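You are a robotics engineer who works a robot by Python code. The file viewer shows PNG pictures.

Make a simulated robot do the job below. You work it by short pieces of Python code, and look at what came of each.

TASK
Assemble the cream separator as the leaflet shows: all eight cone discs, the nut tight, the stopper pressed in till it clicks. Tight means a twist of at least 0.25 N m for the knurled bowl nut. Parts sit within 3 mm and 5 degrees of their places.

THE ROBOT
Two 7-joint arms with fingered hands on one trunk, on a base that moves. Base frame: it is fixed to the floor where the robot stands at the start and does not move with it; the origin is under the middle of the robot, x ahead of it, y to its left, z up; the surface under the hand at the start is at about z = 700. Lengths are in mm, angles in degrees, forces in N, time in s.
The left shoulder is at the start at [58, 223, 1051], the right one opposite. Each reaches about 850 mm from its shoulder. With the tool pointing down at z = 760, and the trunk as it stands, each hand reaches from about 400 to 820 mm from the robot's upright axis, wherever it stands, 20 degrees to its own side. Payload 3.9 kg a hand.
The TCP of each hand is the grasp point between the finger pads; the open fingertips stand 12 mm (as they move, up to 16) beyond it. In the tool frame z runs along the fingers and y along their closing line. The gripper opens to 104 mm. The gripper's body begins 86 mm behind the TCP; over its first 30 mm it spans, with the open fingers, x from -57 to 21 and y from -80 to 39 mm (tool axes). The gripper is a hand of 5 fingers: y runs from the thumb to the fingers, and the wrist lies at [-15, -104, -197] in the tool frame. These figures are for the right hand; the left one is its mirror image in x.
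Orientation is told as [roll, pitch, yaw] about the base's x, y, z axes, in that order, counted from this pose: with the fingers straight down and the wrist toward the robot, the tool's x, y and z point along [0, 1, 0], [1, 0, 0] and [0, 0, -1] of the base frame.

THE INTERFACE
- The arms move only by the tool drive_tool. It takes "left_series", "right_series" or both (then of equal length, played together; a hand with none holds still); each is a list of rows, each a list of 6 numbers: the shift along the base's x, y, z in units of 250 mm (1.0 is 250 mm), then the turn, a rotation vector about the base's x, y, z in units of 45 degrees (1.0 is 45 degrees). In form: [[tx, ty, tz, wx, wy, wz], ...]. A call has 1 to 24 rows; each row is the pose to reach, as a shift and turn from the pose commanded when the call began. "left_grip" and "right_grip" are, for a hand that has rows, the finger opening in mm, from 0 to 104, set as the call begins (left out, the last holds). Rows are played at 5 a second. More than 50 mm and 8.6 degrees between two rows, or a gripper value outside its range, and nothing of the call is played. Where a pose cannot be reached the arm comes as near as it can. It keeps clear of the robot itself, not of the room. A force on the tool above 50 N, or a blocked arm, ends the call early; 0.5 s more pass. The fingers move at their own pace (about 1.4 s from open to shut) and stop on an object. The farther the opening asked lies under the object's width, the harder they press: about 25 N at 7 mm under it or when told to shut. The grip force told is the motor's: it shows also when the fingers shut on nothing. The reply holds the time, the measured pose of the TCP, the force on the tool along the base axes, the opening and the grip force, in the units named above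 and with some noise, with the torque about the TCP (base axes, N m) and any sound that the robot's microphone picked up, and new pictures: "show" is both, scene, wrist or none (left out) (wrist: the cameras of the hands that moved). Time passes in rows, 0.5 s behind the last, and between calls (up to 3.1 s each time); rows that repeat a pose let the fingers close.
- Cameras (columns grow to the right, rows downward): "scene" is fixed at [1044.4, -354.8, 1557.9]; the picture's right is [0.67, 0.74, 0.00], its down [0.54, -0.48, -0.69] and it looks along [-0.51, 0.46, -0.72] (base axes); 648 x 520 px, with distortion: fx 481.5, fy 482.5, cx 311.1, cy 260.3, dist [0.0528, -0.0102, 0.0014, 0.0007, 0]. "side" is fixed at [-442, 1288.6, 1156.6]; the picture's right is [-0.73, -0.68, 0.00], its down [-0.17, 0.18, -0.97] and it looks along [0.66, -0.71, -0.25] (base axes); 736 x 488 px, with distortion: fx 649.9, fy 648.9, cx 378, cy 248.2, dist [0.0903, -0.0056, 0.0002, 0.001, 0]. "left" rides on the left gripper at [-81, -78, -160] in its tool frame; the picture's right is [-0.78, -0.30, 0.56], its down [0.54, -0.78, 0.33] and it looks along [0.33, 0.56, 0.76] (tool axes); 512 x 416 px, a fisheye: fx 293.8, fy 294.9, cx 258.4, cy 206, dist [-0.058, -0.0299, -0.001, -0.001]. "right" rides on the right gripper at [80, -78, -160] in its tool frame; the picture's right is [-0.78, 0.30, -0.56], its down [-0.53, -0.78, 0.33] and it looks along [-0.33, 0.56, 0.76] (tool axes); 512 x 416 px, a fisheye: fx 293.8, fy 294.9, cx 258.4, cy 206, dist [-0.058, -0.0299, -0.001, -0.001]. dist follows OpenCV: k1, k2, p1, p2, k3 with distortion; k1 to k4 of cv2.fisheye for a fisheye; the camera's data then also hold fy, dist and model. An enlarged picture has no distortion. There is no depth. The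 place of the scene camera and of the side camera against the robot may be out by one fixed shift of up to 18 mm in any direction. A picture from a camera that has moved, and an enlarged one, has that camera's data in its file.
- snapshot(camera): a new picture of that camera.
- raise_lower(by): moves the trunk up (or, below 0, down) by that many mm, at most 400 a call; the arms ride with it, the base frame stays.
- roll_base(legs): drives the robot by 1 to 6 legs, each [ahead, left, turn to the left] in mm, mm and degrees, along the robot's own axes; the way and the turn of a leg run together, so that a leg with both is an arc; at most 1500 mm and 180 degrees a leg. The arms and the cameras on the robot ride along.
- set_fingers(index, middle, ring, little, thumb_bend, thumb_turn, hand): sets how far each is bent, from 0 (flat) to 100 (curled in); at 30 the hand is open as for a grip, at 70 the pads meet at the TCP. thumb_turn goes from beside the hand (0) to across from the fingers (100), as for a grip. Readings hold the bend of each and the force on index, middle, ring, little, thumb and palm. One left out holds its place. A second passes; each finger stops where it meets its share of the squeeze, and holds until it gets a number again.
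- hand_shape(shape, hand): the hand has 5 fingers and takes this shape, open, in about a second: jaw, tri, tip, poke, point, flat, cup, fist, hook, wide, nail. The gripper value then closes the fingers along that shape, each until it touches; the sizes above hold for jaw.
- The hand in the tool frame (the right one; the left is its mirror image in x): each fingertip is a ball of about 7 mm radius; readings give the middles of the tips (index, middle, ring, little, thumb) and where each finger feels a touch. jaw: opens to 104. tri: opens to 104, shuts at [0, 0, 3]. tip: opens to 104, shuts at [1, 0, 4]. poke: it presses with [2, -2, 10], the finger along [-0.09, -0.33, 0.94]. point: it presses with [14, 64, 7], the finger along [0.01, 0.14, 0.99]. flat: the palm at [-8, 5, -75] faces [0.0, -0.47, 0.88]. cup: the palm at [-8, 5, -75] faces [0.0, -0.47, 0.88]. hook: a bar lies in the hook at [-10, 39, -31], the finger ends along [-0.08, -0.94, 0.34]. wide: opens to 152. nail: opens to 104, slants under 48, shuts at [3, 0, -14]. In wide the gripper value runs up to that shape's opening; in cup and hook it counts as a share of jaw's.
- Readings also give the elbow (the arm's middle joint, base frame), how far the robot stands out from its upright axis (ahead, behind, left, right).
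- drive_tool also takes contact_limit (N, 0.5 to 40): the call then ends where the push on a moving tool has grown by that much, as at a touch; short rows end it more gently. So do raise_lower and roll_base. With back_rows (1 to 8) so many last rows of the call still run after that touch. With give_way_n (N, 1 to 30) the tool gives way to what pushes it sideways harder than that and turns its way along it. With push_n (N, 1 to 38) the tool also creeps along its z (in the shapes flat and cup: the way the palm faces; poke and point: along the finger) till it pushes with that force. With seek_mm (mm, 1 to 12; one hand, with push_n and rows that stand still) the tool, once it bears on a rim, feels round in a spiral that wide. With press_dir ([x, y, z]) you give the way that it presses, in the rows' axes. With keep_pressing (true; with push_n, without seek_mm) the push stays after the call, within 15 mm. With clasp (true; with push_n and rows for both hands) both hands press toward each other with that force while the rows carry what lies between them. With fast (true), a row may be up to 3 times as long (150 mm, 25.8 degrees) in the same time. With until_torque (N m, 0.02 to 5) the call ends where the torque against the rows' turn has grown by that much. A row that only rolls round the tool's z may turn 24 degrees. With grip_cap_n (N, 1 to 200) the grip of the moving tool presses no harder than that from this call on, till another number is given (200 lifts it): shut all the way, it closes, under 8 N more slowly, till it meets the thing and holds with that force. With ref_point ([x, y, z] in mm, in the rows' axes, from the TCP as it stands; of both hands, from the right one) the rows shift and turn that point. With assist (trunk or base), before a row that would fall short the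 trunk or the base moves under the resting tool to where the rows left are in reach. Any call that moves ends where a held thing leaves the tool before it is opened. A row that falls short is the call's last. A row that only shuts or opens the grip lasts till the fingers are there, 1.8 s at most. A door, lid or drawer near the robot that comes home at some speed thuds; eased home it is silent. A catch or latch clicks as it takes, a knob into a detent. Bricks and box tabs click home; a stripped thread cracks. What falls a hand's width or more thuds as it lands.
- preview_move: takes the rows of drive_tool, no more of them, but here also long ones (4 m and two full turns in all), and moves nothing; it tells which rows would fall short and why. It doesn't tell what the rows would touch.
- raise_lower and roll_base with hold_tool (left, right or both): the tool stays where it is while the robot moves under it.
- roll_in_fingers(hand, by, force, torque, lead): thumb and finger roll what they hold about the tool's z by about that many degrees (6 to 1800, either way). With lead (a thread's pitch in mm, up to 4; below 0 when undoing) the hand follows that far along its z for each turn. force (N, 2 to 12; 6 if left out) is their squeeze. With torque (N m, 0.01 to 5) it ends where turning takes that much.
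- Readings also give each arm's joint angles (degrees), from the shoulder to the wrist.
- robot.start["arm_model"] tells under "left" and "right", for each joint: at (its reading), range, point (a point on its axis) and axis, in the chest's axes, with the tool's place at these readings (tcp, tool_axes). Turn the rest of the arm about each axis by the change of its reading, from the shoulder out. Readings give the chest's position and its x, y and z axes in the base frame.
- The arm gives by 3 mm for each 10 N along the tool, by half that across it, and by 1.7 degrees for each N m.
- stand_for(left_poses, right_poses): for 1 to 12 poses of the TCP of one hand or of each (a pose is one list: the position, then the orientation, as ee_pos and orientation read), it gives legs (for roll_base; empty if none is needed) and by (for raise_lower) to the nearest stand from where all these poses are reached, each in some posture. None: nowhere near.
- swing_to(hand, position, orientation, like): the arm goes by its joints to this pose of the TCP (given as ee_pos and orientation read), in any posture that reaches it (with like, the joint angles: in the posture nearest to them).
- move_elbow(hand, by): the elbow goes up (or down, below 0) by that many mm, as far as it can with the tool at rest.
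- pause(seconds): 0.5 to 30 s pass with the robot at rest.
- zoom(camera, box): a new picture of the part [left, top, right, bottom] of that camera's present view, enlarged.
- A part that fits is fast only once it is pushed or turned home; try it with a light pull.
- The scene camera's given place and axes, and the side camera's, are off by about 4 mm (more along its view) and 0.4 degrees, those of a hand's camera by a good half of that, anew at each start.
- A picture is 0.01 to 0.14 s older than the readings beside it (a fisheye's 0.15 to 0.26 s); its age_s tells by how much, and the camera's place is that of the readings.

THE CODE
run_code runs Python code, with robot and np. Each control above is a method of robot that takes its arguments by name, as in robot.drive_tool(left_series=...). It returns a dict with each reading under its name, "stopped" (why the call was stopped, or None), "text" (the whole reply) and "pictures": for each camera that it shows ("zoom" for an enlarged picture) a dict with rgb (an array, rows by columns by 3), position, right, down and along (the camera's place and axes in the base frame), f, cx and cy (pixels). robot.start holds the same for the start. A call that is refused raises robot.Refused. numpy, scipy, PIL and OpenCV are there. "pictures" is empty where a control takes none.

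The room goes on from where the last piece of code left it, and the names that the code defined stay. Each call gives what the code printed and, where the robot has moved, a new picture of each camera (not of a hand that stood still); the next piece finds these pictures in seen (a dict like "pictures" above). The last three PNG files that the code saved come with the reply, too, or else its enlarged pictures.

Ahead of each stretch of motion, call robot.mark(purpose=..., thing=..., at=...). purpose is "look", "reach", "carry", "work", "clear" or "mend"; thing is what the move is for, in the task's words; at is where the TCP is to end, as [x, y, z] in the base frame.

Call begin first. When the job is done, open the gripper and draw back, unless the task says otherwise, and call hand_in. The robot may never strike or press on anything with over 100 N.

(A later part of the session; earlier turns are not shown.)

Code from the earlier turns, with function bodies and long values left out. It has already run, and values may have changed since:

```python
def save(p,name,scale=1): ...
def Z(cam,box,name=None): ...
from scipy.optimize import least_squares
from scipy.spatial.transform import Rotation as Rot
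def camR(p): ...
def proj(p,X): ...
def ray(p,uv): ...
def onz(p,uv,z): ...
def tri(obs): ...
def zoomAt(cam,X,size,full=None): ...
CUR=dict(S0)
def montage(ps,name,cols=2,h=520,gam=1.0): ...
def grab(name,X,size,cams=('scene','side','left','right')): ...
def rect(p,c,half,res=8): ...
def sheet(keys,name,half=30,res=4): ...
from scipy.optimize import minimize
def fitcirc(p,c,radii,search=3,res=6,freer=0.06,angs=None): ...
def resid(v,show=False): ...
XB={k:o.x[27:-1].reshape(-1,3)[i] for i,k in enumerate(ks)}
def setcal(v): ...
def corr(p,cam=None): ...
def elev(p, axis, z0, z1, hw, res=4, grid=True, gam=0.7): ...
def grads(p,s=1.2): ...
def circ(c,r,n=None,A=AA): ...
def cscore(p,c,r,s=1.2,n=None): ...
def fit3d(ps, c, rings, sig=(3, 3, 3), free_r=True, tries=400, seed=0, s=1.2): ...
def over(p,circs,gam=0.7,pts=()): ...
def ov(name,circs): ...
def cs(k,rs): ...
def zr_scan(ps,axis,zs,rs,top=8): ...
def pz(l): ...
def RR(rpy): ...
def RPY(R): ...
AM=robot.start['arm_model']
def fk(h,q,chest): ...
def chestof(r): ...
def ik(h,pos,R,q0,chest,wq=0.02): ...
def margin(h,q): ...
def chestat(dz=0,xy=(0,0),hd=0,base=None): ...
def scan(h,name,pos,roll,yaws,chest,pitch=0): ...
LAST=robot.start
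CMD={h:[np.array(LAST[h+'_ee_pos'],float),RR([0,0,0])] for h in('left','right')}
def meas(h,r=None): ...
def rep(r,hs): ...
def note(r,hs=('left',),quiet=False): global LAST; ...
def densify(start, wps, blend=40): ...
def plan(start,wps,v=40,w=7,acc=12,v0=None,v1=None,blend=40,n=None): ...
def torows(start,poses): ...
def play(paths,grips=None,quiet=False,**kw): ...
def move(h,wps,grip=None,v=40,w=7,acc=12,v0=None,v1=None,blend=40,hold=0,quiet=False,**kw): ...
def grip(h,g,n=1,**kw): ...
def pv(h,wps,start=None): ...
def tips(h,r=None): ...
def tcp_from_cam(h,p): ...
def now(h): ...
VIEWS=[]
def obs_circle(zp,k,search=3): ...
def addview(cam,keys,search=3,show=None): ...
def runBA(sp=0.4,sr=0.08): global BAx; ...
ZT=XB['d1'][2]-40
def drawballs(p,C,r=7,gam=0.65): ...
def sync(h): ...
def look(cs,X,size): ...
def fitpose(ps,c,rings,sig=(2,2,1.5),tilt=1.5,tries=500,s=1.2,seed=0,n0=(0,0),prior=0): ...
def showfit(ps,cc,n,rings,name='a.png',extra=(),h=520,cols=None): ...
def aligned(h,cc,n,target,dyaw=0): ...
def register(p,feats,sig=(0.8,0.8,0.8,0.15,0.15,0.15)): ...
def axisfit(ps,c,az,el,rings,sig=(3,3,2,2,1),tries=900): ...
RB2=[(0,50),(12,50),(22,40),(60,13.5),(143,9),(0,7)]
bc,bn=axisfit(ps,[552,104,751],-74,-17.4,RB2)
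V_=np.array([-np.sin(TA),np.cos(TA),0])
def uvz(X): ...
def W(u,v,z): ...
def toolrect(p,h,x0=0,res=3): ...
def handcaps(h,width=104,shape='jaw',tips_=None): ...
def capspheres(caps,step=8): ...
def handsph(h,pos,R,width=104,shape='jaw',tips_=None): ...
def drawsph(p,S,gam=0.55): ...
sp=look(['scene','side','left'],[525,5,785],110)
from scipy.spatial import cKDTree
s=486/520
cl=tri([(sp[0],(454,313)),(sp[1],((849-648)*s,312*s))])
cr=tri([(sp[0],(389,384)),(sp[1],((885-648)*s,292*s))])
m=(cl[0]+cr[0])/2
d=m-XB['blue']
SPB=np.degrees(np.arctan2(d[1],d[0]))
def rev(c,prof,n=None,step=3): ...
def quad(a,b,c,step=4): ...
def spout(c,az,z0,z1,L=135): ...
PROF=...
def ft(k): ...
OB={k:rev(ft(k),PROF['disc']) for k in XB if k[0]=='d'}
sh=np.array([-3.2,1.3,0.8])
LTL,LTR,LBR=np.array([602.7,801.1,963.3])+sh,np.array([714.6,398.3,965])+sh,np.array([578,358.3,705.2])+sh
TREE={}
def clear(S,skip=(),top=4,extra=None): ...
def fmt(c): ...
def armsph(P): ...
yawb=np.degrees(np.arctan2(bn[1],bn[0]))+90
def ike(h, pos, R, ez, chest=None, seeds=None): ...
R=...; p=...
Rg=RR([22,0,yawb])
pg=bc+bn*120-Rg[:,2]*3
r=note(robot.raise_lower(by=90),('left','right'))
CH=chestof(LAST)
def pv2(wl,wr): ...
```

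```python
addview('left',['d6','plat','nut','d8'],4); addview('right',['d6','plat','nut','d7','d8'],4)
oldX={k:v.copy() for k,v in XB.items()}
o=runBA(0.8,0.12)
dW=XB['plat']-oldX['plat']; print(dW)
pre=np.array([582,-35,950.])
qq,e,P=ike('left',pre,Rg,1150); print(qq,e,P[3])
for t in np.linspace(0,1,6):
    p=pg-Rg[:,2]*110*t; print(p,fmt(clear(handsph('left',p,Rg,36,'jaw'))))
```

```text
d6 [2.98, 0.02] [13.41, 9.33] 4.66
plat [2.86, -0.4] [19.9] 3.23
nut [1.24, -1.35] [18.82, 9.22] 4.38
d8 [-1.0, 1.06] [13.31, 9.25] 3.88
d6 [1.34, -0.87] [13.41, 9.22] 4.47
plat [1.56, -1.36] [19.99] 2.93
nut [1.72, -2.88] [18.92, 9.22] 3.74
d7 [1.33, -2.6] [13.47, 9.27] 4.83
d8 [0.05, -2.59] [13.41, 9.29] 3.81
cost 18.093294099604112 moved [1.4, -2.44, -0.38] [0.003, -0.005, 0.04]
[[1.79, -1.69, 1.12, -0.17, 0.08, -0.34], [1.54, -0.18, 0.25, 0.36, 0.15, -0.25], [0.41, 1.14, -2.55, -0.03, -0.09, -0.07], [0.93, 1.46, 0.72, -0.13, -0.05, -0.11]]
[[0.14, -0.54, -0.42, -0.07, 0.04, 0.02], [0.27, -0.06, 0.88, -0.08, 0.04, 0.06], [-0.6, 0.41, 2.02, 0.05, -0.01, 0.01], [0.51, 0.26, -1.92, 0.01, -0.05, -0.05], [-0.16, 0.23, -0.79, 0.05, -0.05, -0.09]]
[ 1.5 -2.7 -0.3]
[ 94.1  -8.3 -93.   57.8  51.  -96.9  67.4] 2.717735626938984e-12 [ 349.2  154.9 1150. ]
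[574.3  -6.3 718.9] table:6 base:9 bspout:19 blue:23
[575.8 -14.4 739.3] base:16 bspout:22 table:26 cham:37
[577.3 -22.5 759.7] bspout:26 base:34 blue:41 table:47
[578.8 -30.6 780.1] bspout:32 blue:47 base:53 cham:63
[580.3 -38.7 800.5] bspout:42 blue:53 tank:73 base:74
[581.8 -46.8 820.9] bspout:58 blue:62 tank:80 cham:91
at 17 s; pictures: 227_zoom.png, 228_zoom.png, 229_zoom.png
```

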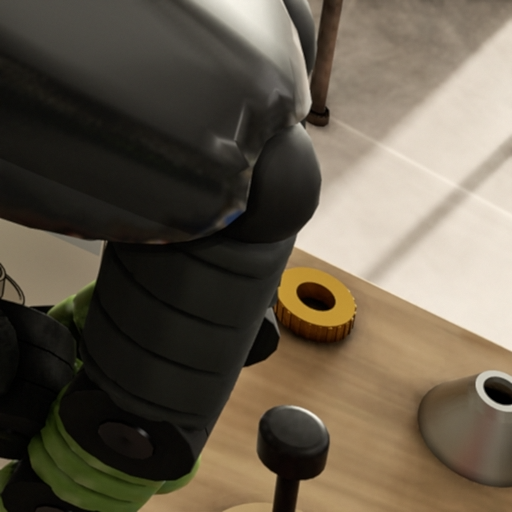

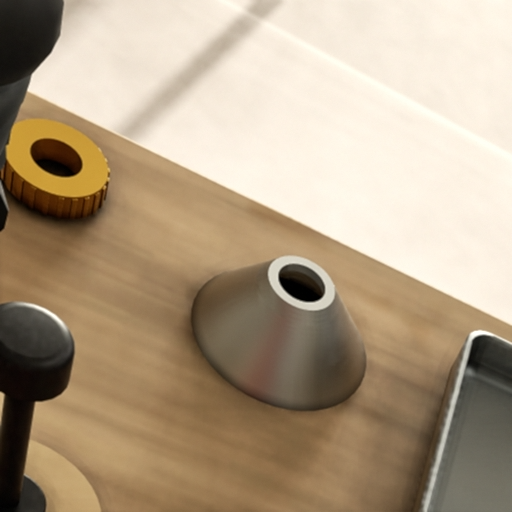

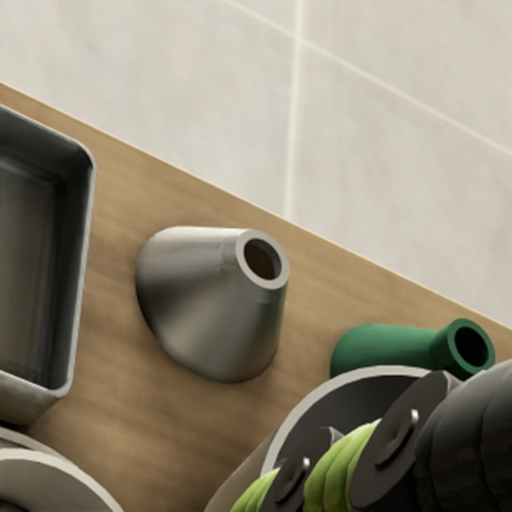

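```python
VX=VIEWS[-2:]; del VIEWS[-2:]; o=runBA(); print(XB['plat']-oldX['plat'])
for k in XB: XB[k]=oldX[k].copy()
robot.mark(purpose='clear',thing='right hand, to give the left room',at=[430.,-380.,1070.])
r=move('right',[([430,-380,1070],[10,0,40])],v=45)
robot.mark(purpose='mend',thing='bowl base',at=[float(x) for x in pg])
r=note(robot.hand_shape(shape='jaw',hand='left'),quiet=True)
pre=np.array([584,-48,930.])
qq,e,P=ike('left',pre,Rg,1110); print(qq,e,P[3])
r=robot.swing_to(hand='left',position=[float(x) for x in pre],orientation=[22.,0.,float(yawb)],like=[float(x) for x in qq])
CMD['left']=[pre.copy(),Rg.copy()]; note(r)
pv('left',[(pg-Rg[:,2]*90,Rg),(pg,Rg)])
```

```text
cost 10.403099506004745 moved [-1.4, 2.44, 0.38] [-0.003, 0.005, -0.04]
[[1.32, -2.91, 2.64, -0.18, 0.1, -0.3], [0.75, -0.72, 1.58, 0.35, 0.2, -0.24], [-1.21, 3.14, -1.79, -0.08, 0.04, -0.03], [-1.55, 0.95, -0.05, -0.21, 0.01, -0.03]]
[[-0.07, -0.12, -0.46, -0.0, -0.03, -0.0], [-0.05, 0.03, -0.0, -0.02, 0.0, -0.0], [0.03, 0.21, 0.41, -0.01, 0.03, 0.0]]
[ 0.  0. -0.]
t=20.6 stopped=None
 right pos [428.7, -295.2, 1078.8] rpy [8.2, 0.6, 32.6] (cmd [ 430. -380. 1070.] [10.  0. 40.]) F [0.1, -0.7, -0.6] T [-0.04, 0.0, -0.04] w 103.7 gf 0.0
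   ff [0.0, 0.0, 0.1, 0.1, 0.0, 0.0] q [81.3, 73.2, -51.7, 109.8, -79.8, 79.3, -172.5] elbow [139.3, -532.7, 1137.4]
 chest [-12.2, -0.1, 1149.8] ['right hand out of reach, approached as far as the arm can: row 11 (row 11: joint 7 at its end (1 is at the shoulder); short by 28.0 mm and 3.0 degrees)', "right joints allow a turn about the tool's z of: [350.0, 0.0]"]
[ 86.3 -11.5 -83.2  53.3  37.6 -99.2  62.9] 4.644126385555591e-12 [ 342.8  137.5 1110. ]
t=27.7 stopped=None
 left pos [584.1, -48.2, 930.4] rpy [22.0, 0.3, 10.5] (cmd [584. -48. 930.] [22.   0.  10.5]) F [1.3, -0.3, 0.3] T [-0.01, 0.0, -0.01] w 96.3 gf 0.1
   ff [0.0, 0.0, 0.0, 0.0, 0.1, 0.0] q [88.3, -11.0, -86.6, 53.8, 42.0, -98.1, 64.4] elbow [341.8, 139.8, 1119.2]
 chest [-10.6, -2.1, 1149.7] []
every row is in reach
left fingertips at the last pose, as now bent (base frame): [[632.0, 0.0, 714.0], [630.0, 16.0, 719.0], [629.0, 29.0, 729.0], [624.0, 36.0, 753.0], [516.0, -18.0, 718.0]]
at 28 s; pictures: scene, right, left, side
```

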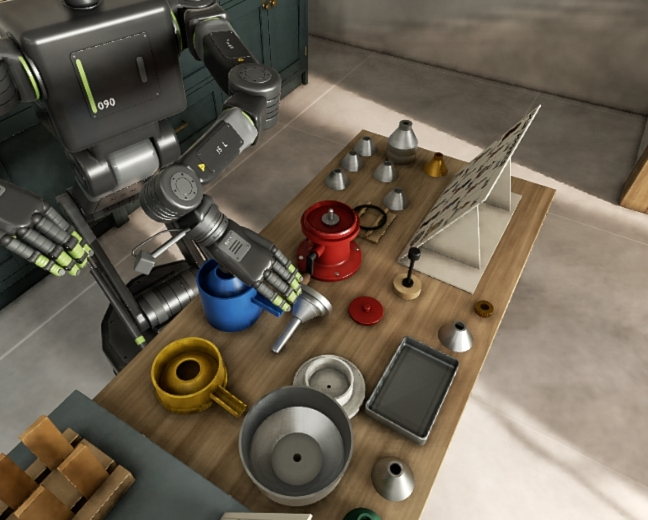

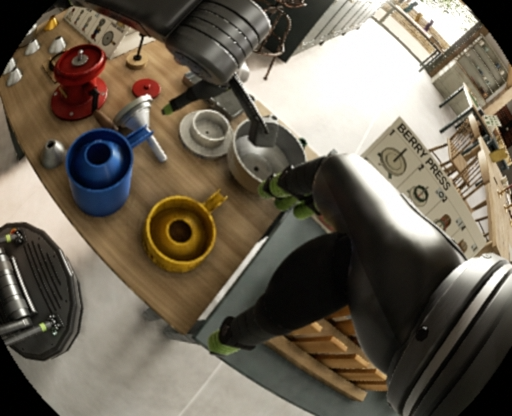

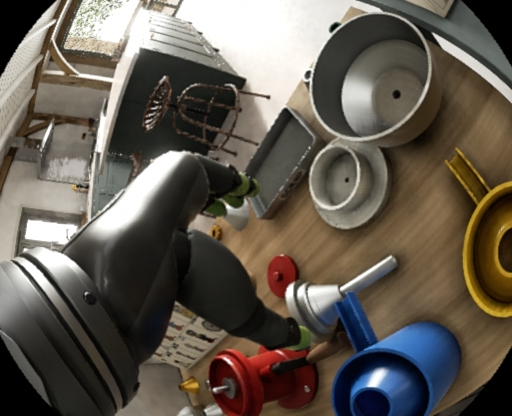

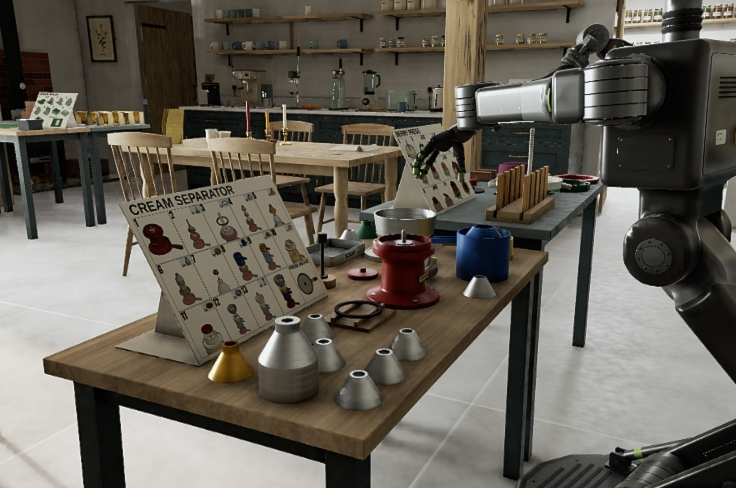

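```python
sync('left')
r=move('left',[(pg-Rg[:,2]*100,Rg),(pg-Rg[:,2]*24,Rg)],grip=38,v=30,acc=8); print(r['left_fingertips'])
ps=look(['scene','left','right'],pg+[0,10,20],150)
c2,n2=axisfit(look(['scene'],bc+bn*70,200),bc,-79.5,-17.5,RB2,sig=(1,1,0.01,1,0.01),tries=200)
montage([drawballs({**p,'rgb':over(p,[(bc+bn*dz,r_,bn) for dz,r_ in RB2],1)},tips('left')) for p in ps],'a.png',cols=3)
qq,e,P=ike('right',np.array([377,-477,1180.]),RR([0,0,0]),1160); print(qq,e)
```

```text
t=32.4 stopped=None
 left pos [574.7, -14.7, 741.1] rpy [22.0, 0.3, 10.5] (cmd [575.9 -15.2 741.2] [22.   0.  10.5]) F [1.7, 0.2, -0.1] T [-0.01, 0.03, -0.02] w 38.0 gf 0.0
   ff [0.0, 0.0, 0.0, 0.0, 0.0, 0.1] q [70.3, -9.4, -95.2, 46.9, 31.7, -82.2, 71.8] elbow [317.7, 150.6, 1018.6]
 chest [-10.7, -2.3, 1148.9] ["left joints allow a turn about the tool's z of: [90.0, -20.0]"]
[[-5.7, 26.1, 3.5], [10.8, 25.4, 4.3], [26.5, 27.3, 0.0], [42.0, 28.7, -12.1], [-0.3, -27.0, 2.6]]
[546.9 108.1 748.7] -77.61408369701351 -17.522723879730165 2.534665151078969
[  90.9   85.1  -41.2  101.6  -91.2   99.9 -165. ] 6.334119946231072e-05
at 32 s; pictures: scene, left, side, a.png
```

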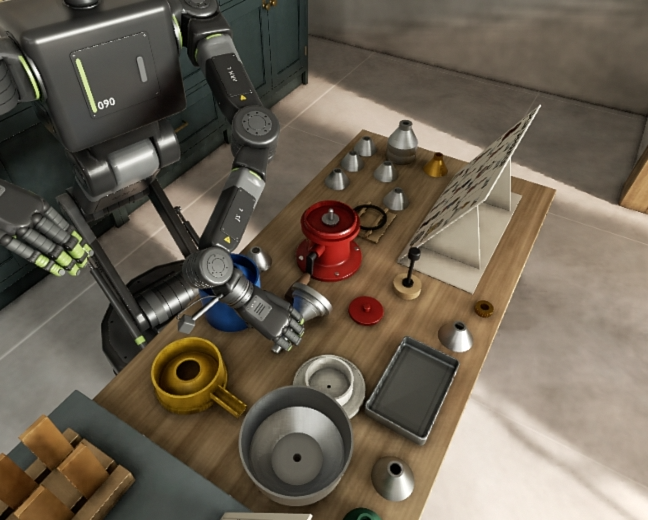

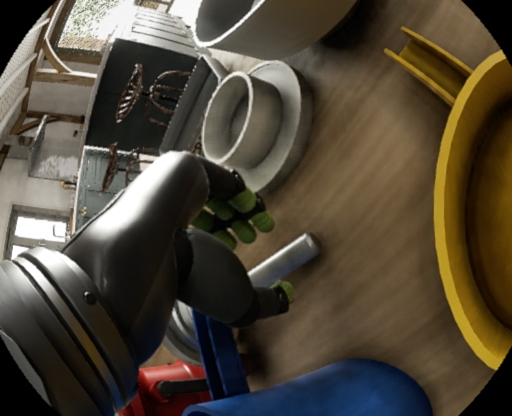

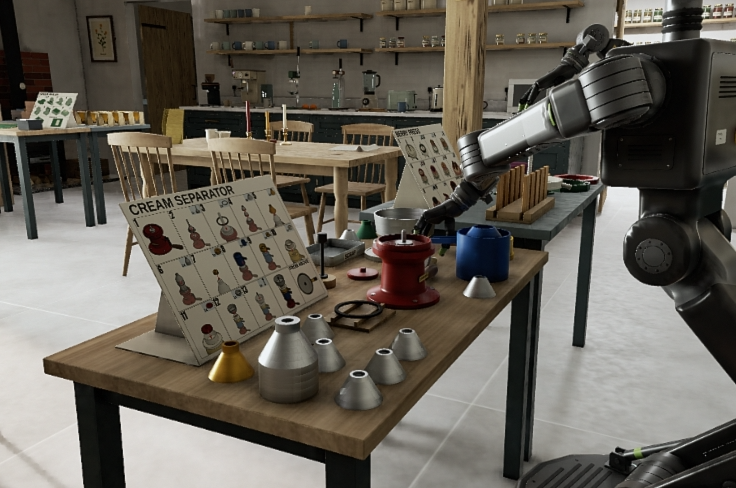

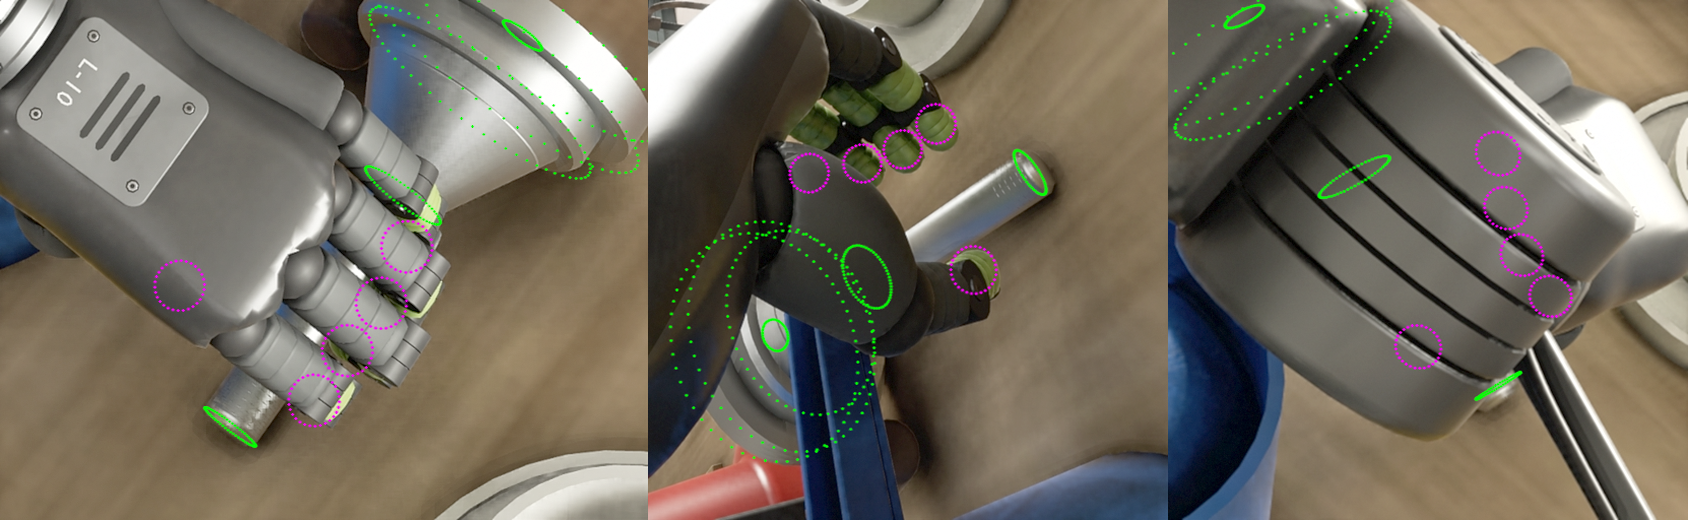

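```python
ps=look(['scene','left'],bc+bn*80,190)
def lyfit(ps,c0,az0):
    el=np.radians(-17.4)
    def un(u):
        a=np.radians(az0+u[2]); return np.array([c0[0]+u[0],c0[1]+u[1],751.6]),np.array([np.cos(a)*np.cos(el),np.sin(a)*np.cos(el),np.sin(el)])
    def f(u,s):
        cc,n=un(u); return -sum(cscore(p,cc+n*dz,r,s,n) for p in ps for dz,r in RB2[:5])/5
    U=np.random.default_rng(0).normal(size=(400,3))*[3,3,1.5]; u=U[np.argmin([f(u,3.) for u in U])]
    for ss in(2.5,1.2): u=minimize(f,u,args=(ss,),method='Nelder-Mead',options=dict(initial_simplex=np.vstack([u,u+np.eye(3)*0.7]))).x
    print(un(u)[0],az0+u[2],-f(u,1.2)); return un(u)
bc,bn=lyfit(ps[:1],bc,-79)
montage([drawballs({**p,'rgb':over(p,[(bc+bn*dz,r_,bn) for dz,r_ in RB2],1)},tips('left')) for p in ps],'a.png',cols=2,h=700)
print(now('left')[0],meas('left')[0], bc+bn*120-Rg[:,2]*3,pg)
p,R=meas('left'); pc=ps[1]
print('cam in tool',R.T@(pc['position']-p))
```

```text
[548.6 106.5 751.6] -77.42398912312075 2.2316512870314327
[577.4 -13.6 739.3] [574.7 -14.7 741.1] [573.8  -6.3 718.5] [574.3  -6.3 718.9]
cam in tool [ -76.7  -80.5 -159.1]
at 32 s; pictures: a.png
```

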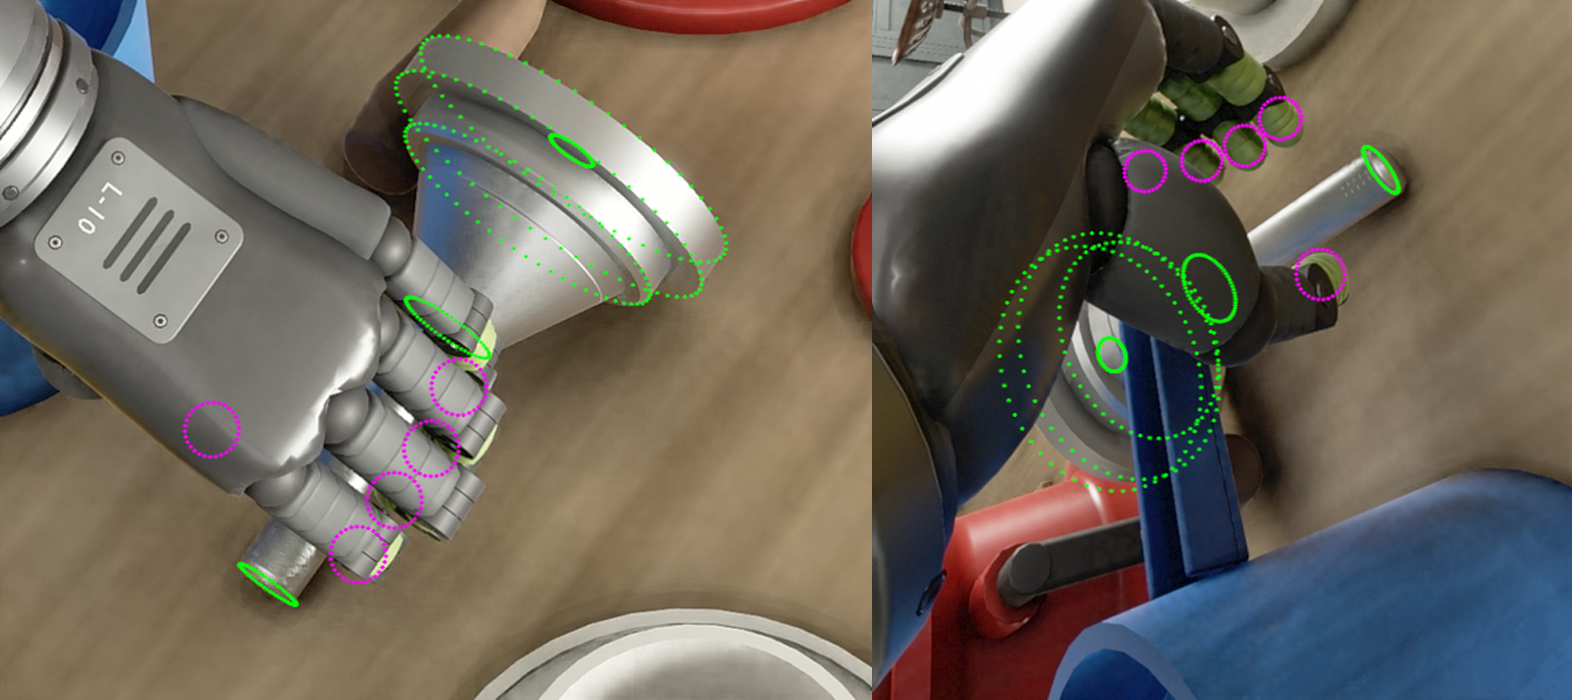

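```python
CT={'left':np.array([-78.,-81,-161]),'right':np.array([81.5,-78,-160.])}
def tcpW(h):
    t,R=now(h); pc=corr(CUR[h],h); return pc['position']-R@CT[h],R
def syncW(h):
    t,R=tcpW(h); CMD[h]=[t,CMD[h][1]]; return t
OB['base']=rev(bc,PROF['base'],bn)
yawb=np.degrees(np.arctan2(bn[1],bn[0]))+90
Rg=RR([22,0,yawb]); pg=bc+bn*120-Rg[:,2]*2
ad=np.array([bn[0],bn[1],0]); ad/=np.linalg.norm(ad); cd=np.array([-ad[1],ad[0],0])
print(pg,uvz(pg),tcpW('left')[0])
G0=bc+bn*120
def rightpose(phi,ds,dc,dz=0):
    f=np.radians(phi); z=ZT+(120 if phi>0 else 108)*np.sin(f)+50*np.cos(f)+dz
    R=RR([22-(phi+17.4),0,yawb]); g=G0+ad*ds+cd*dc; g[2]=z
    n=ad*np.cos(f)+np.array([0,0,np.sin(f)])
    return g-R[:,2]*2,R,g-n*120,n
PATH=[(-17.4,0,0,0),(-8,0,4,0),(0,-1,10,0),(10,-4,17,0),(20,-9,22,1),(30,-16,25,2),(45,-28,26,4),(60,-42,22,30),(75,-65,10,85),(90,-110,-10,170)]
q=LAST['left_joint angles']
for a in PATH:
    p,R,c,n=rightpose(*a); S=handsph('left',p,R,16,'jaw'); q,e1,e2,P=ik('left',p,R,q,CH)
    Pb=rev(c,PROF['base'],n,5); 
    print(a,p,'hand',fmt(clear(S,('base',),3)),'| part',fmt(clear(np.c_[Pb,np.zeros(len(Pb))],('base',),3)),'| arm',fmt(clear(armsph(P),top=1)),q,P[3],'%.0f'%e1)
for y in(12,-5):
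  for z in(1000,948):
    q,e1,e2,P=ik('left',np.array([450,248,z]),RR([-85,0,y]),q,CH); print(y,z,q,e1,P[3],P[5])
```

```text
[573.7  -6.  717.6] [ 547.8 -170.6  717.6] [575.1 -13.3 739.2]
(-17.4, 0, 0, 0) [573.7  -6.  717.6] hand table:4 bspout:18 blue:23 | part table:0 crank:2 bspout:29 | arm blue:56 [ 67.3 -10.7 -94.2  42.3  28.8 -80.6  72.7] [ 313.   141.7 1005.8] 0
(-8, 0, 4, 0) [577.6  -4.8 736.8] hand bspout:12 table:24 blue:38 | part table:0 crank:5 bspout:27 | arm blue:73 [ 68.4  -1.8 -90.6  56.7  29.  -79.6  77.9] [ 324.   192.  1008.9] 0
(0, -1, 10, 0) [583.1  -2.2 752.3] hand bspout:7 table:41 blue:43 | part table:0 crank:11 bspout:23 | arm blue:87 [ 68.5   4.4 -87.5  65.   29.2 -76.5  81. ] [ 325.8  227.4 1009.8] 0
(10, -4, 17, 0) [589.2   2.6 772.4] hand bspout:3 blue:50 cham:53 | part table:0 crank:18 bspout:23 | arm blue:106 [ 67.8  11.5 -83.7  73.2  29.5 -71.3  84.2] [ 321.8  267.7 1008.6] 0
(20, -9, 22, 1) [593.    8.9 791.3] hand bspout:14 blue:60 cham:65 | part table:1 crank:22 bspout:28 | arm housing:118 [ 66.1  17.9 -79.9  79.8  29.8 -64.8  87.1] [ 311.7  304.3 1004.5] 0
(30, -16, 25, 2) [594.3  16.7 807.4] hand bspout:25 blue:70 cham:75 | part table:2 crank:24 bspout:33 | arm housing:108 [ 63.4  23.8 -76.2  84.9  30.  -57.   89.8] [296.4 336.8 997.6] 0
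(45, -28, 26, 4) [592.6  29.  826. ] hand bspout:40 blue:81 cham:89 | part table:4 crank:24 bspout:38 | arm housing:87 [ 57.7  31.1 -70.8  89.6  30.  -43.2  93.7] [267.1 375.2 983.1] 0
(60, -42, 22, 30) [585.5  42.2 860.4] hand housing:70 bspout:70 blue:95 | part bspout:30 table:30 crank:31 | arm housing:72 [ 51.9  37.1 -64.9  93.8  31.3 -29.9  97.8] [237.3 405.2 973.3] 0
(75, -65, 10, 85) [568.8  62.2 914.8] hand housing:65 bspout:108 crank:119 | part bspout:14 crank:60 blue:63 | arm housing:73 [ 45.8  43.1 -57.7  99.9  33.5 -18.7 102.6] [204.7 433.6 969.4] 0
(90, -110, -10, 170) [539.4 101.9 990.5] hand housing:97 crank:158 blue:179 | part housing:74 blue:80 bspout:88 | arm housing:106 [ 38.6  51.2 -47.9 108.4  37.6  -8.8 108.6] [163.5 468.  977.8] 0
12 1000 [ 29.8  85.7 -52.1 115.3  44.1  19.7 115.4] 0.005885448221062237 [  56.6  547.3 1116.6] [ 306.7  419.7 1002.3]
12 948 [ 25.9  80.4 -54.  110.   43.5  23.5 110.2] 0.0009429883121770648 [  65.4  542.2 1086.8] [306.7 419.7 950.3]
-5 1000 [ 47.3  79.3 -63.8 100.8   4.7  38.3 153.6] 0.009418846537078645 [  88.4  540.4 1096.9] [ 363.2  454.1 1002.2]
-5 948 [ 41.9  75.1 -64.3  95.6   7.1  40.6 145.7] 0.0011654451791544133 [  97.8  533.8 1073.2] [363.2 454.1 950.2]
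at 32 s; pictures: none, as the robot has not moved
```

```python
syncW('left')
r=move('left',[(pg,Rg)],v=9,acc=4)
r=grip('left',0,grip_cap_n=14); print(r['left_fingertips'],[ (k,v) for k,v in r.items() if 'touch' in k and k.startswith('left')])
print(tcpW('left')[0],pg)
ps=look(['scene','left'],pg+[0,10,10],120)
montage([drawballs({**p,'rgb':over(p,[(bc+bn*dz,r_,bn) for dz,r_ in RB2],1)},tips('left')) for p in ps],'a.png',cols=2,h=640)
PATH=[(-8,2,8,0),(0,3,18,0),(10,2,28,0),(20,-4,33,1),(30,-14,33,2),(45,-28,30,4),(60,-42,24,30),(75,-65,12,85),(90,-110,-10,170)]
for a in PATH:
    p,R,c,n=rightpose(*a); print(a,fmt(clear(handsph('left',p,R,16,'jaw'),('base',),3)))
pv('left',[rightpose(*a)[:2] for a in PATH]+[([450,248,1000],[-85,0,15]),([450,248,948],None)])
```

```text
t=33.5 stopped=None
 left pos [574.2, -6.7, 717.6] rpy [22.3, 0.1, 12.6] (cmd [573.7  -6.  717.6] [22.   0.  12.6]) F [0.0, -0.4, 0.6] T [-0.01, 0.02, 0.02] w 38.0 gf 0.0
   ff [0.0, 0.0, 0.0, 0.1, 0.0, 0.0] q [67.9, -10.9, -95.6, 42.1, 30.4, -80.4, 73.0] elbow [312.0, 143.9, 1009.6]
 chest [-10.7, -2.3, 1148.9] ["left joints allow a turn about the tool's z of: [90.0, -10.0]"]
t=35.0 stopped=None
 left pos [574.4, -6.7, 718.0] rpy [22.3, 0.1, 12.5] (cmd [573.7  -6.  717.6] [22.   0.  12.6]) F [0.7, -0.3, 0.8] T [-0.02, 0.01, -0.02] w 17.1 gf 11.8
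   ff [1.1, 0.1, 0.4, 0.0, 1.6, 0.0] q [68.0, -10.8, -95.6, 42.2, 30.4, -80.4, 73.0] elbow [313.8, 139.2, 1006.7]
 chest [-10.6, -2.3, 1148.9] ["left joints allow a turn about the tool's z of: [90.0, -10.0]"]
[[-5.9, 9.8, 3.7], [11.4, 18.0, 4.4], [28.1, 14.8, 0.9], [43.4, 7.9, -11.4], [0.4, -18.8, 2.2]] [('left_touch', [[-4.6, 5.1, 3.0], None, [29.2, 9.2, 2.3], None, [-0.5, -13.6, 2.9]])]
[574.5  -7.5 717.6] [573.7  -6.  717.6]
(-8, 2, 8, 0) bspout:15 table:24 cham:36
(0, 3, 18, 0) bspout:12 cham:38 table:41
(10, 2, 28, 0) bspout:13 cham:45 table:60
(20, -4, 33, 1) bspout:22 cham:56 blue:70
(30, -14, 33, 2) bspout:31 cham:69 blue:77
(45, -28, 30, 4) bspout:43 blue:85 cham:87
(60, -42, 24, 30) housing:70 bspout:71 blue:97
(75, -65, 12, 85) housing:65 bspout:109 crank:120
(90, -110, -10, 170) housing:97 crank:158 blue:179
every row is in reach
left fingertips at the last pose, as now bent (base frame): [[462.0, 245.0, 955.0], [469.0, 248.0, 938.0], [465.0, 252.0, 922.0], [454.0, 264.0, 908.0], [433.0, 239.0, 949.0]]
at 35 s; pictures: scene, left, side, a.png
```

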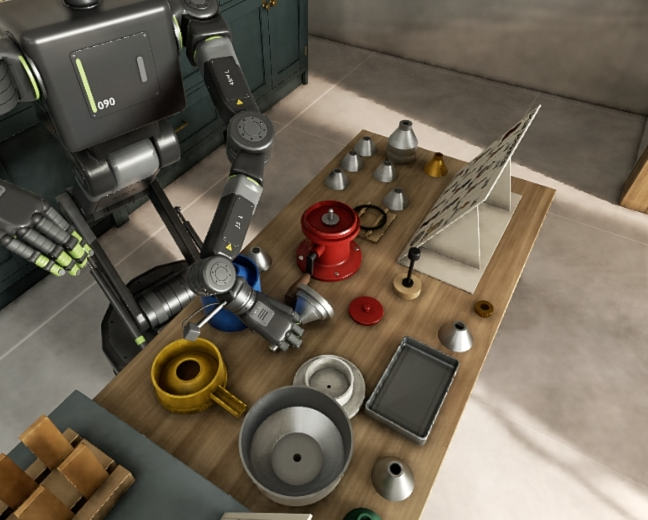

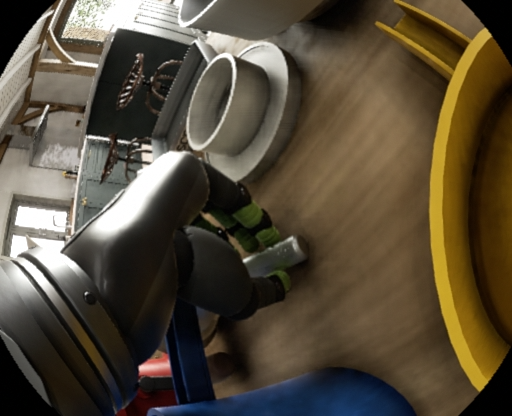

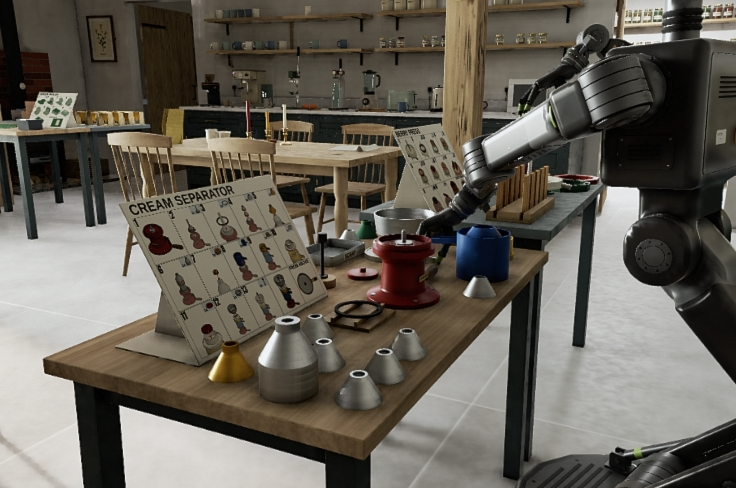

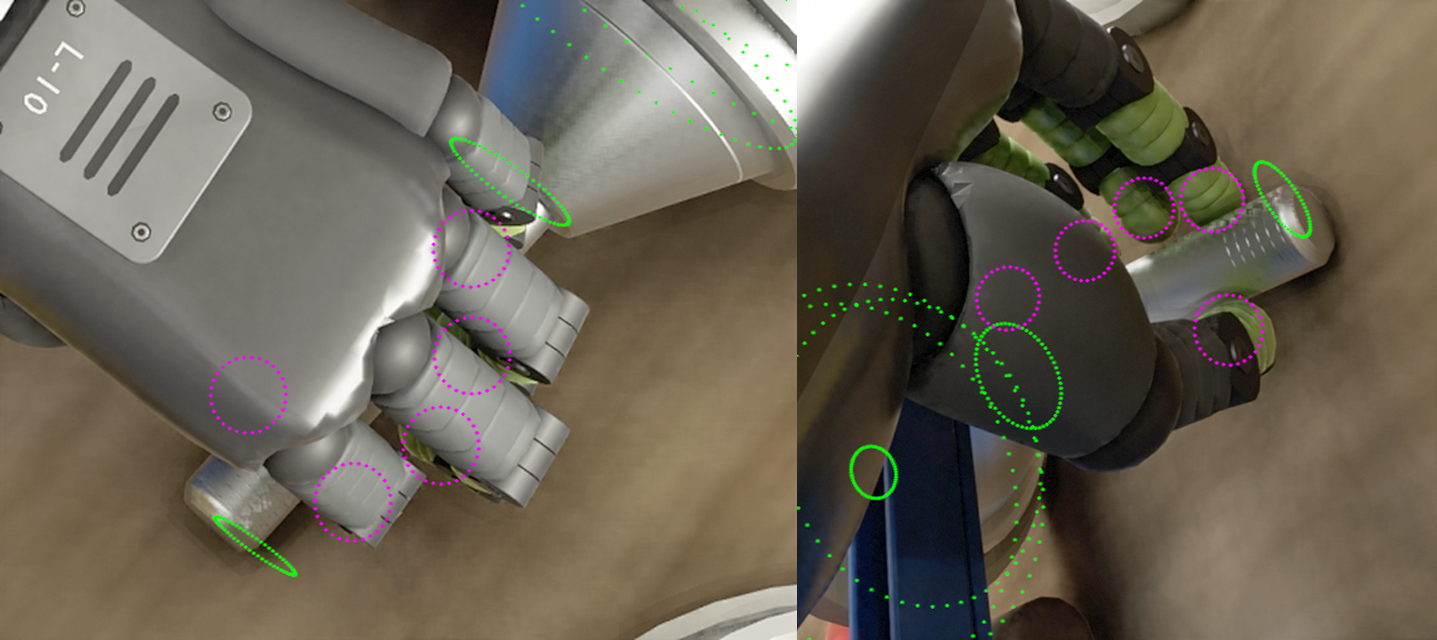

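```python
def fing(h,r=None):
    r=r or LAST; print(' tips',r[h+'_fingertips'],'\n touch',r.get(h+'_touch'),'ff',r[h+'_finger forces'],'bend',r[h+'_bend'])
r=note(robot.pause(seconds=1.0)); fing('left')
ps=look(['scene','left'],bc+bn*80,190)
bc,bn=lyfit(ps[:1],bc+[8,0,0],-84)
montage([drawballs({**p,'rgb':over(p,[(bc+bn*dz,r_,bn) for dz,r_ in RB2],1)},tips('left')) for p in ps],'a.png',cols=2,h=700)
```

```text
t=36.0 stopped=None
 left pos [574.5, -6.6, 717.8] rpy [22.2, 0.2, 12.4] (cmd [573.7  -6.  717.6] [22.   0.  12.6]) F [1.3, 0.2, -0.2] T [-0.01, 0.04, -0.12] w 13.8 gf 13.8
   ff [7.6, 2.1, 3.2, 0.0, 12.1, 0.0] q [68.0, -10.8, -95.6, 42.3, 30.4, -80.3, 72.9] elbow [313.8, 139.2, 1006.7]
 chest [-10.5, -2.2, 1148.9] []
 tips [[-5.7, 11.7, 3.3], [10.5, 13.9, 2.8], [27.1, 15.3, 0.7], [42.2, 9.9, -11.7], [0.3, -16.7, 2.4]] 
 touch [[-4.9, 7.2, 3.1], [11.5, 9.7, 3.3], [28.4, 10.5, 1.8], None, [-1.6, -11.0, 2.0]] ff [7.6, 2.1, 3.2, 0.0, 12.1, 0.0] bend [67.0, 65.0, 64.0, 69.0, 64.0, 100.0]
[558.7 107.5 751.6] -84.4095913942272 2.1683493556394917
at 36 s; pictures: scene, left, side, a.png
```

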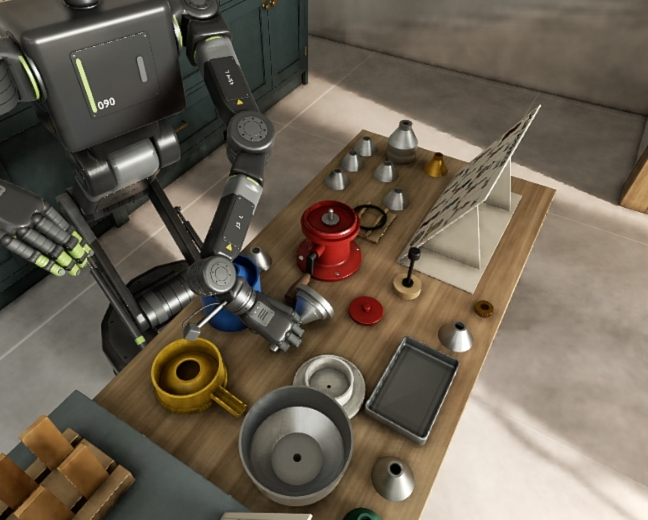

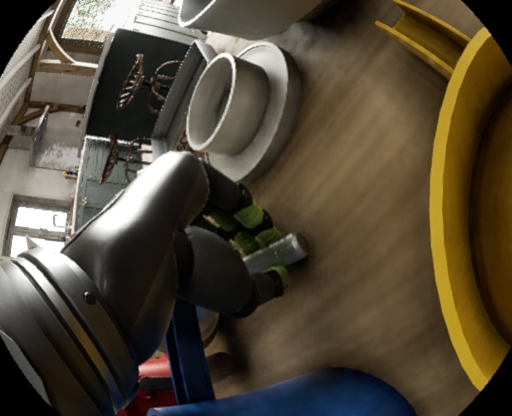

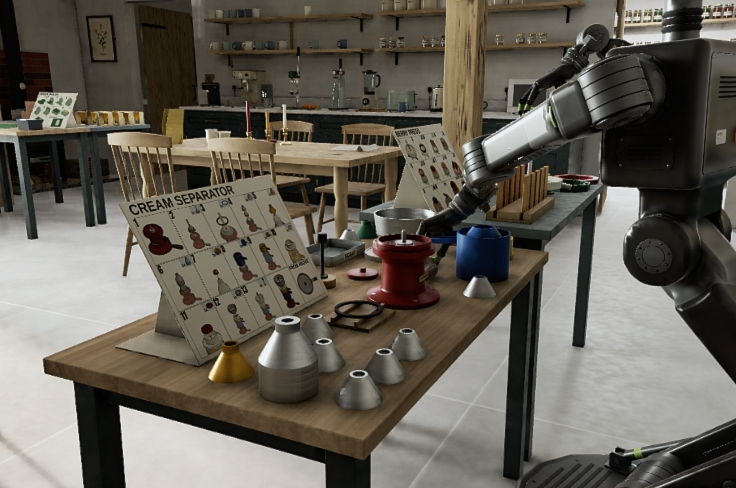

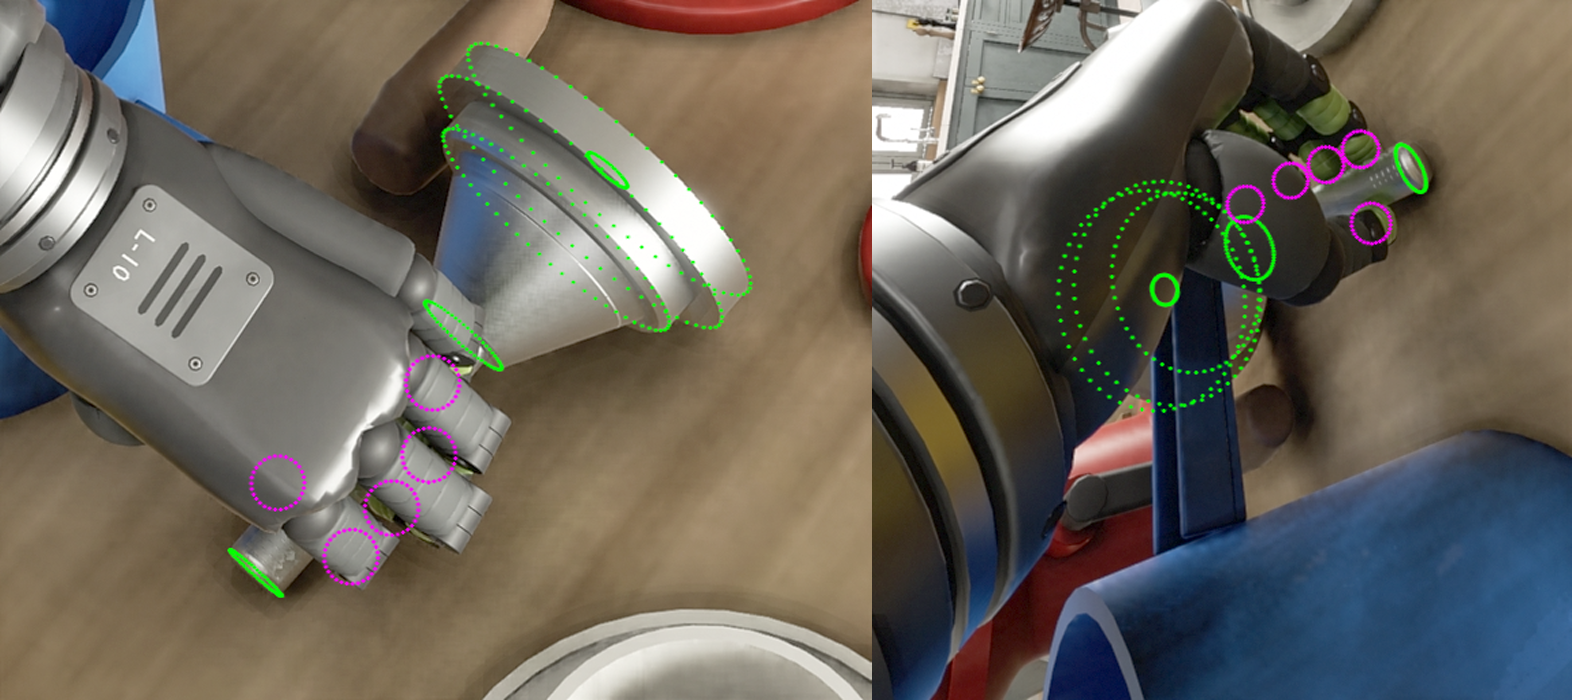

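```python
r=move('left',[rightpose(*a)[:2] for a in PATH[:6]],v=16,w=5,acc=4,grip_cap_n=17); fing('left')
p,R,c,n=rightpose(*PATH[5])
ps=look(['scene','left','right'],c+n*70,210)
bc2,bn2=axisfit(ps[:1]+ps[2:],c,np.degrees(np.arctan2(n[1],n[0]))-4,43,RB2[:5],sig=(6,6,3,4,3),tries=1500)
montage([drawballs({**p_,'rgb':over(p_,[(bc2+bn2*dz,r_,bn2) for dz,r_ in RB2],1)},tips('left')) for p_ in ps],'a.png',cols=3,h=560)
```

```text
t=39.4 stopped=None
 left pos [597.6, 28.9, 826.4] rpy [-40.1, -0.1, 12.6] (cmd [596.5  29.9 826. ] [-40.4   0.   12.6]) F [-0.4, 0.3, -0.6] T [0.01, -0.01, -0.02] w 13.5 gf 16.6
   ff [10.6, 2.9, 1.8, 0.1, 14.8, 0.0] q [58.7, 30.8, -71.6, 88.7, 30.6, -42.9, 93.9] elbow [269.7, 377.4, 985.5]
 chest [-11.8, -1.1, 1148.8] ["left joints allow a turn about the tool's z of: [110.0, -120.0]"]
 tips [[-5.8, 12.3, 3.6], [10.5, 13.9, 2.8], [27.8, 12.0, 0.2], [42.2, 9.9, -11.7], [0.5, -14.6, 1.7]] 
 touch [[-4.2, 8.0, 3.6], [11.5, 8.1, 3.5], [26.6, 6.3, 3.2], None, [0.9, -9.2, 1.7]] ff [10.6, 2.9, 1.8, 0.1, 14.8, 0.0] bend [66.0, 66.0, 67.0, 69.0, 64.0, 100.0]
[582.4  97.8 735.5] -82.23257633019485 45.2944543150307 1.6840982868839771
at 39 s; pictures: scene, left, side, a.png
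```

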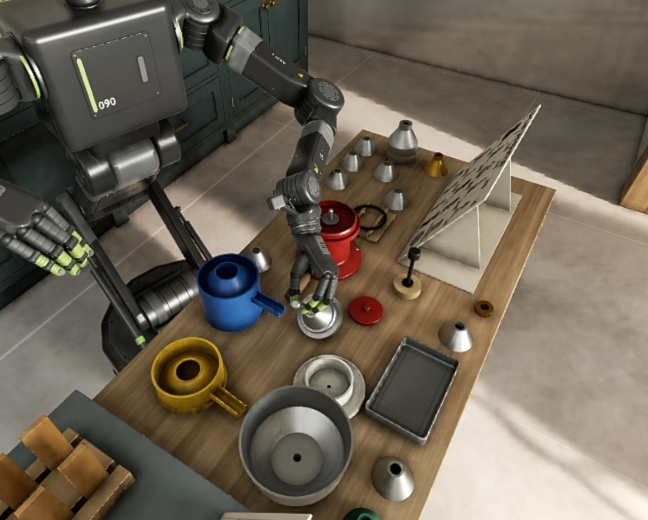

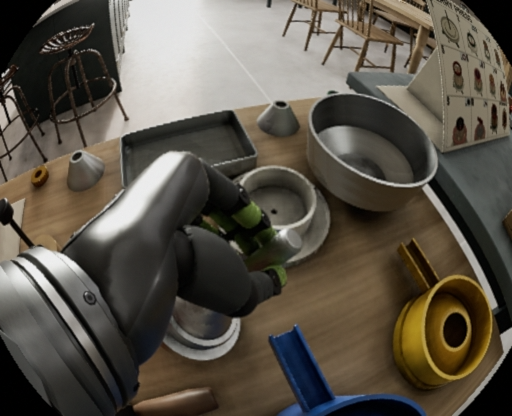

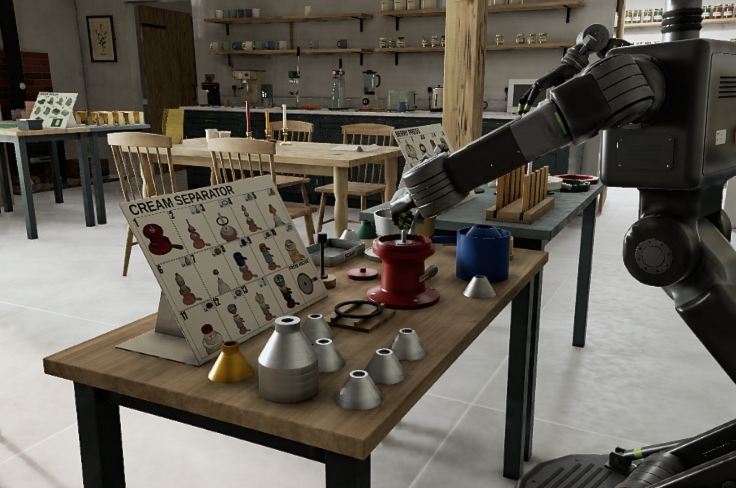

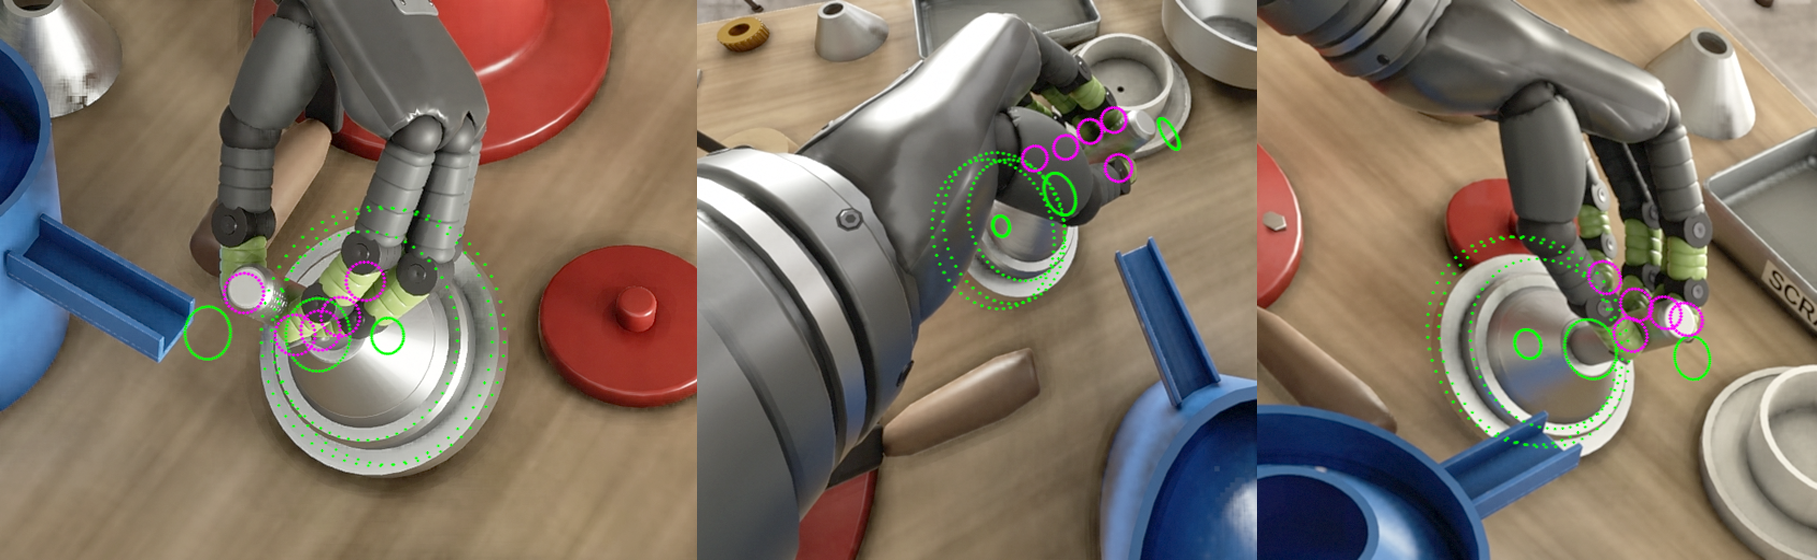

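```python
ps=look(['scene','left','right'],c+n*70,210)
def gripfit(ps,g,h0,az,el,rings,sig=(1.5,1.5,1.5,8,6),tries=2000):
    rng=np.random.default_rng(1); sg=np.array(sig,float)
    def un(u):
        a,e=np.radians(az+u[3]),np.radians(el+u[4]); n=np.array([np.cos(a)*np.cos(e),np.sin(a)*np.cos(e),np.sin(e)]); return np.array(g)+u[:3]-n*h0,n
    def f(u,s):
        cc,n=un(u); return -sum(cscore(p,cc+n*dz,r,s,n) for p in ps for dz,r in rings)/len(ps)/len(rings)
    U=rng.normal(size=(tries,5))*sg; Fv=np.array([f(u,3.) for u in U]); best=None
    for u in U[np.argsort(Fv)[:4]]:
        for ss in(2.5,1.2):
            o=minimize(f,u,args=(ss,),method='Nelder-Mead',options=dict(initial_simplex=np.vstack([u,u+np.eye(5)*0.7]),xatol=0.04,fatol=1e-3)); u=o.x
        if best is None or o.fun<best.fun: best=o
    print(un(best.x)[0],az+best.x[3],el+best.x[4],-best.fun); return un(best.x)
t,R=tcpW('left')
RB3=[(0,50),(12,50),(22,40),(60,13.5),(145,7)]
bc2,bn2=gripfit([ps[0],ps[2]],t+R[:,2]*2.5,120,-80,60,RB3)
print('in tool',R.T@bn2*100,R.T@(bc2+bn2*120-t),'low edge',bc2[2]-50*np.hypot(*bn2[:2]))
montage([drawballs({**p_,'rgb':over(p_,[(bc2+bn2*dz,r_,bn2) for dz,r_ in RB3],1)},tips('left')) for p_ in ps],'a.png',cols=3,h=560)
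```

```text
[583.5  97.2 727.4] -81.09345380056051 55.53544143742703 2.638585857902196
in tool [-96.4  -3.4 -26.2] [ 3.4 -3.1 -1.2] low edge 699.0570642176375
at 39 s; pictures: a.png
```

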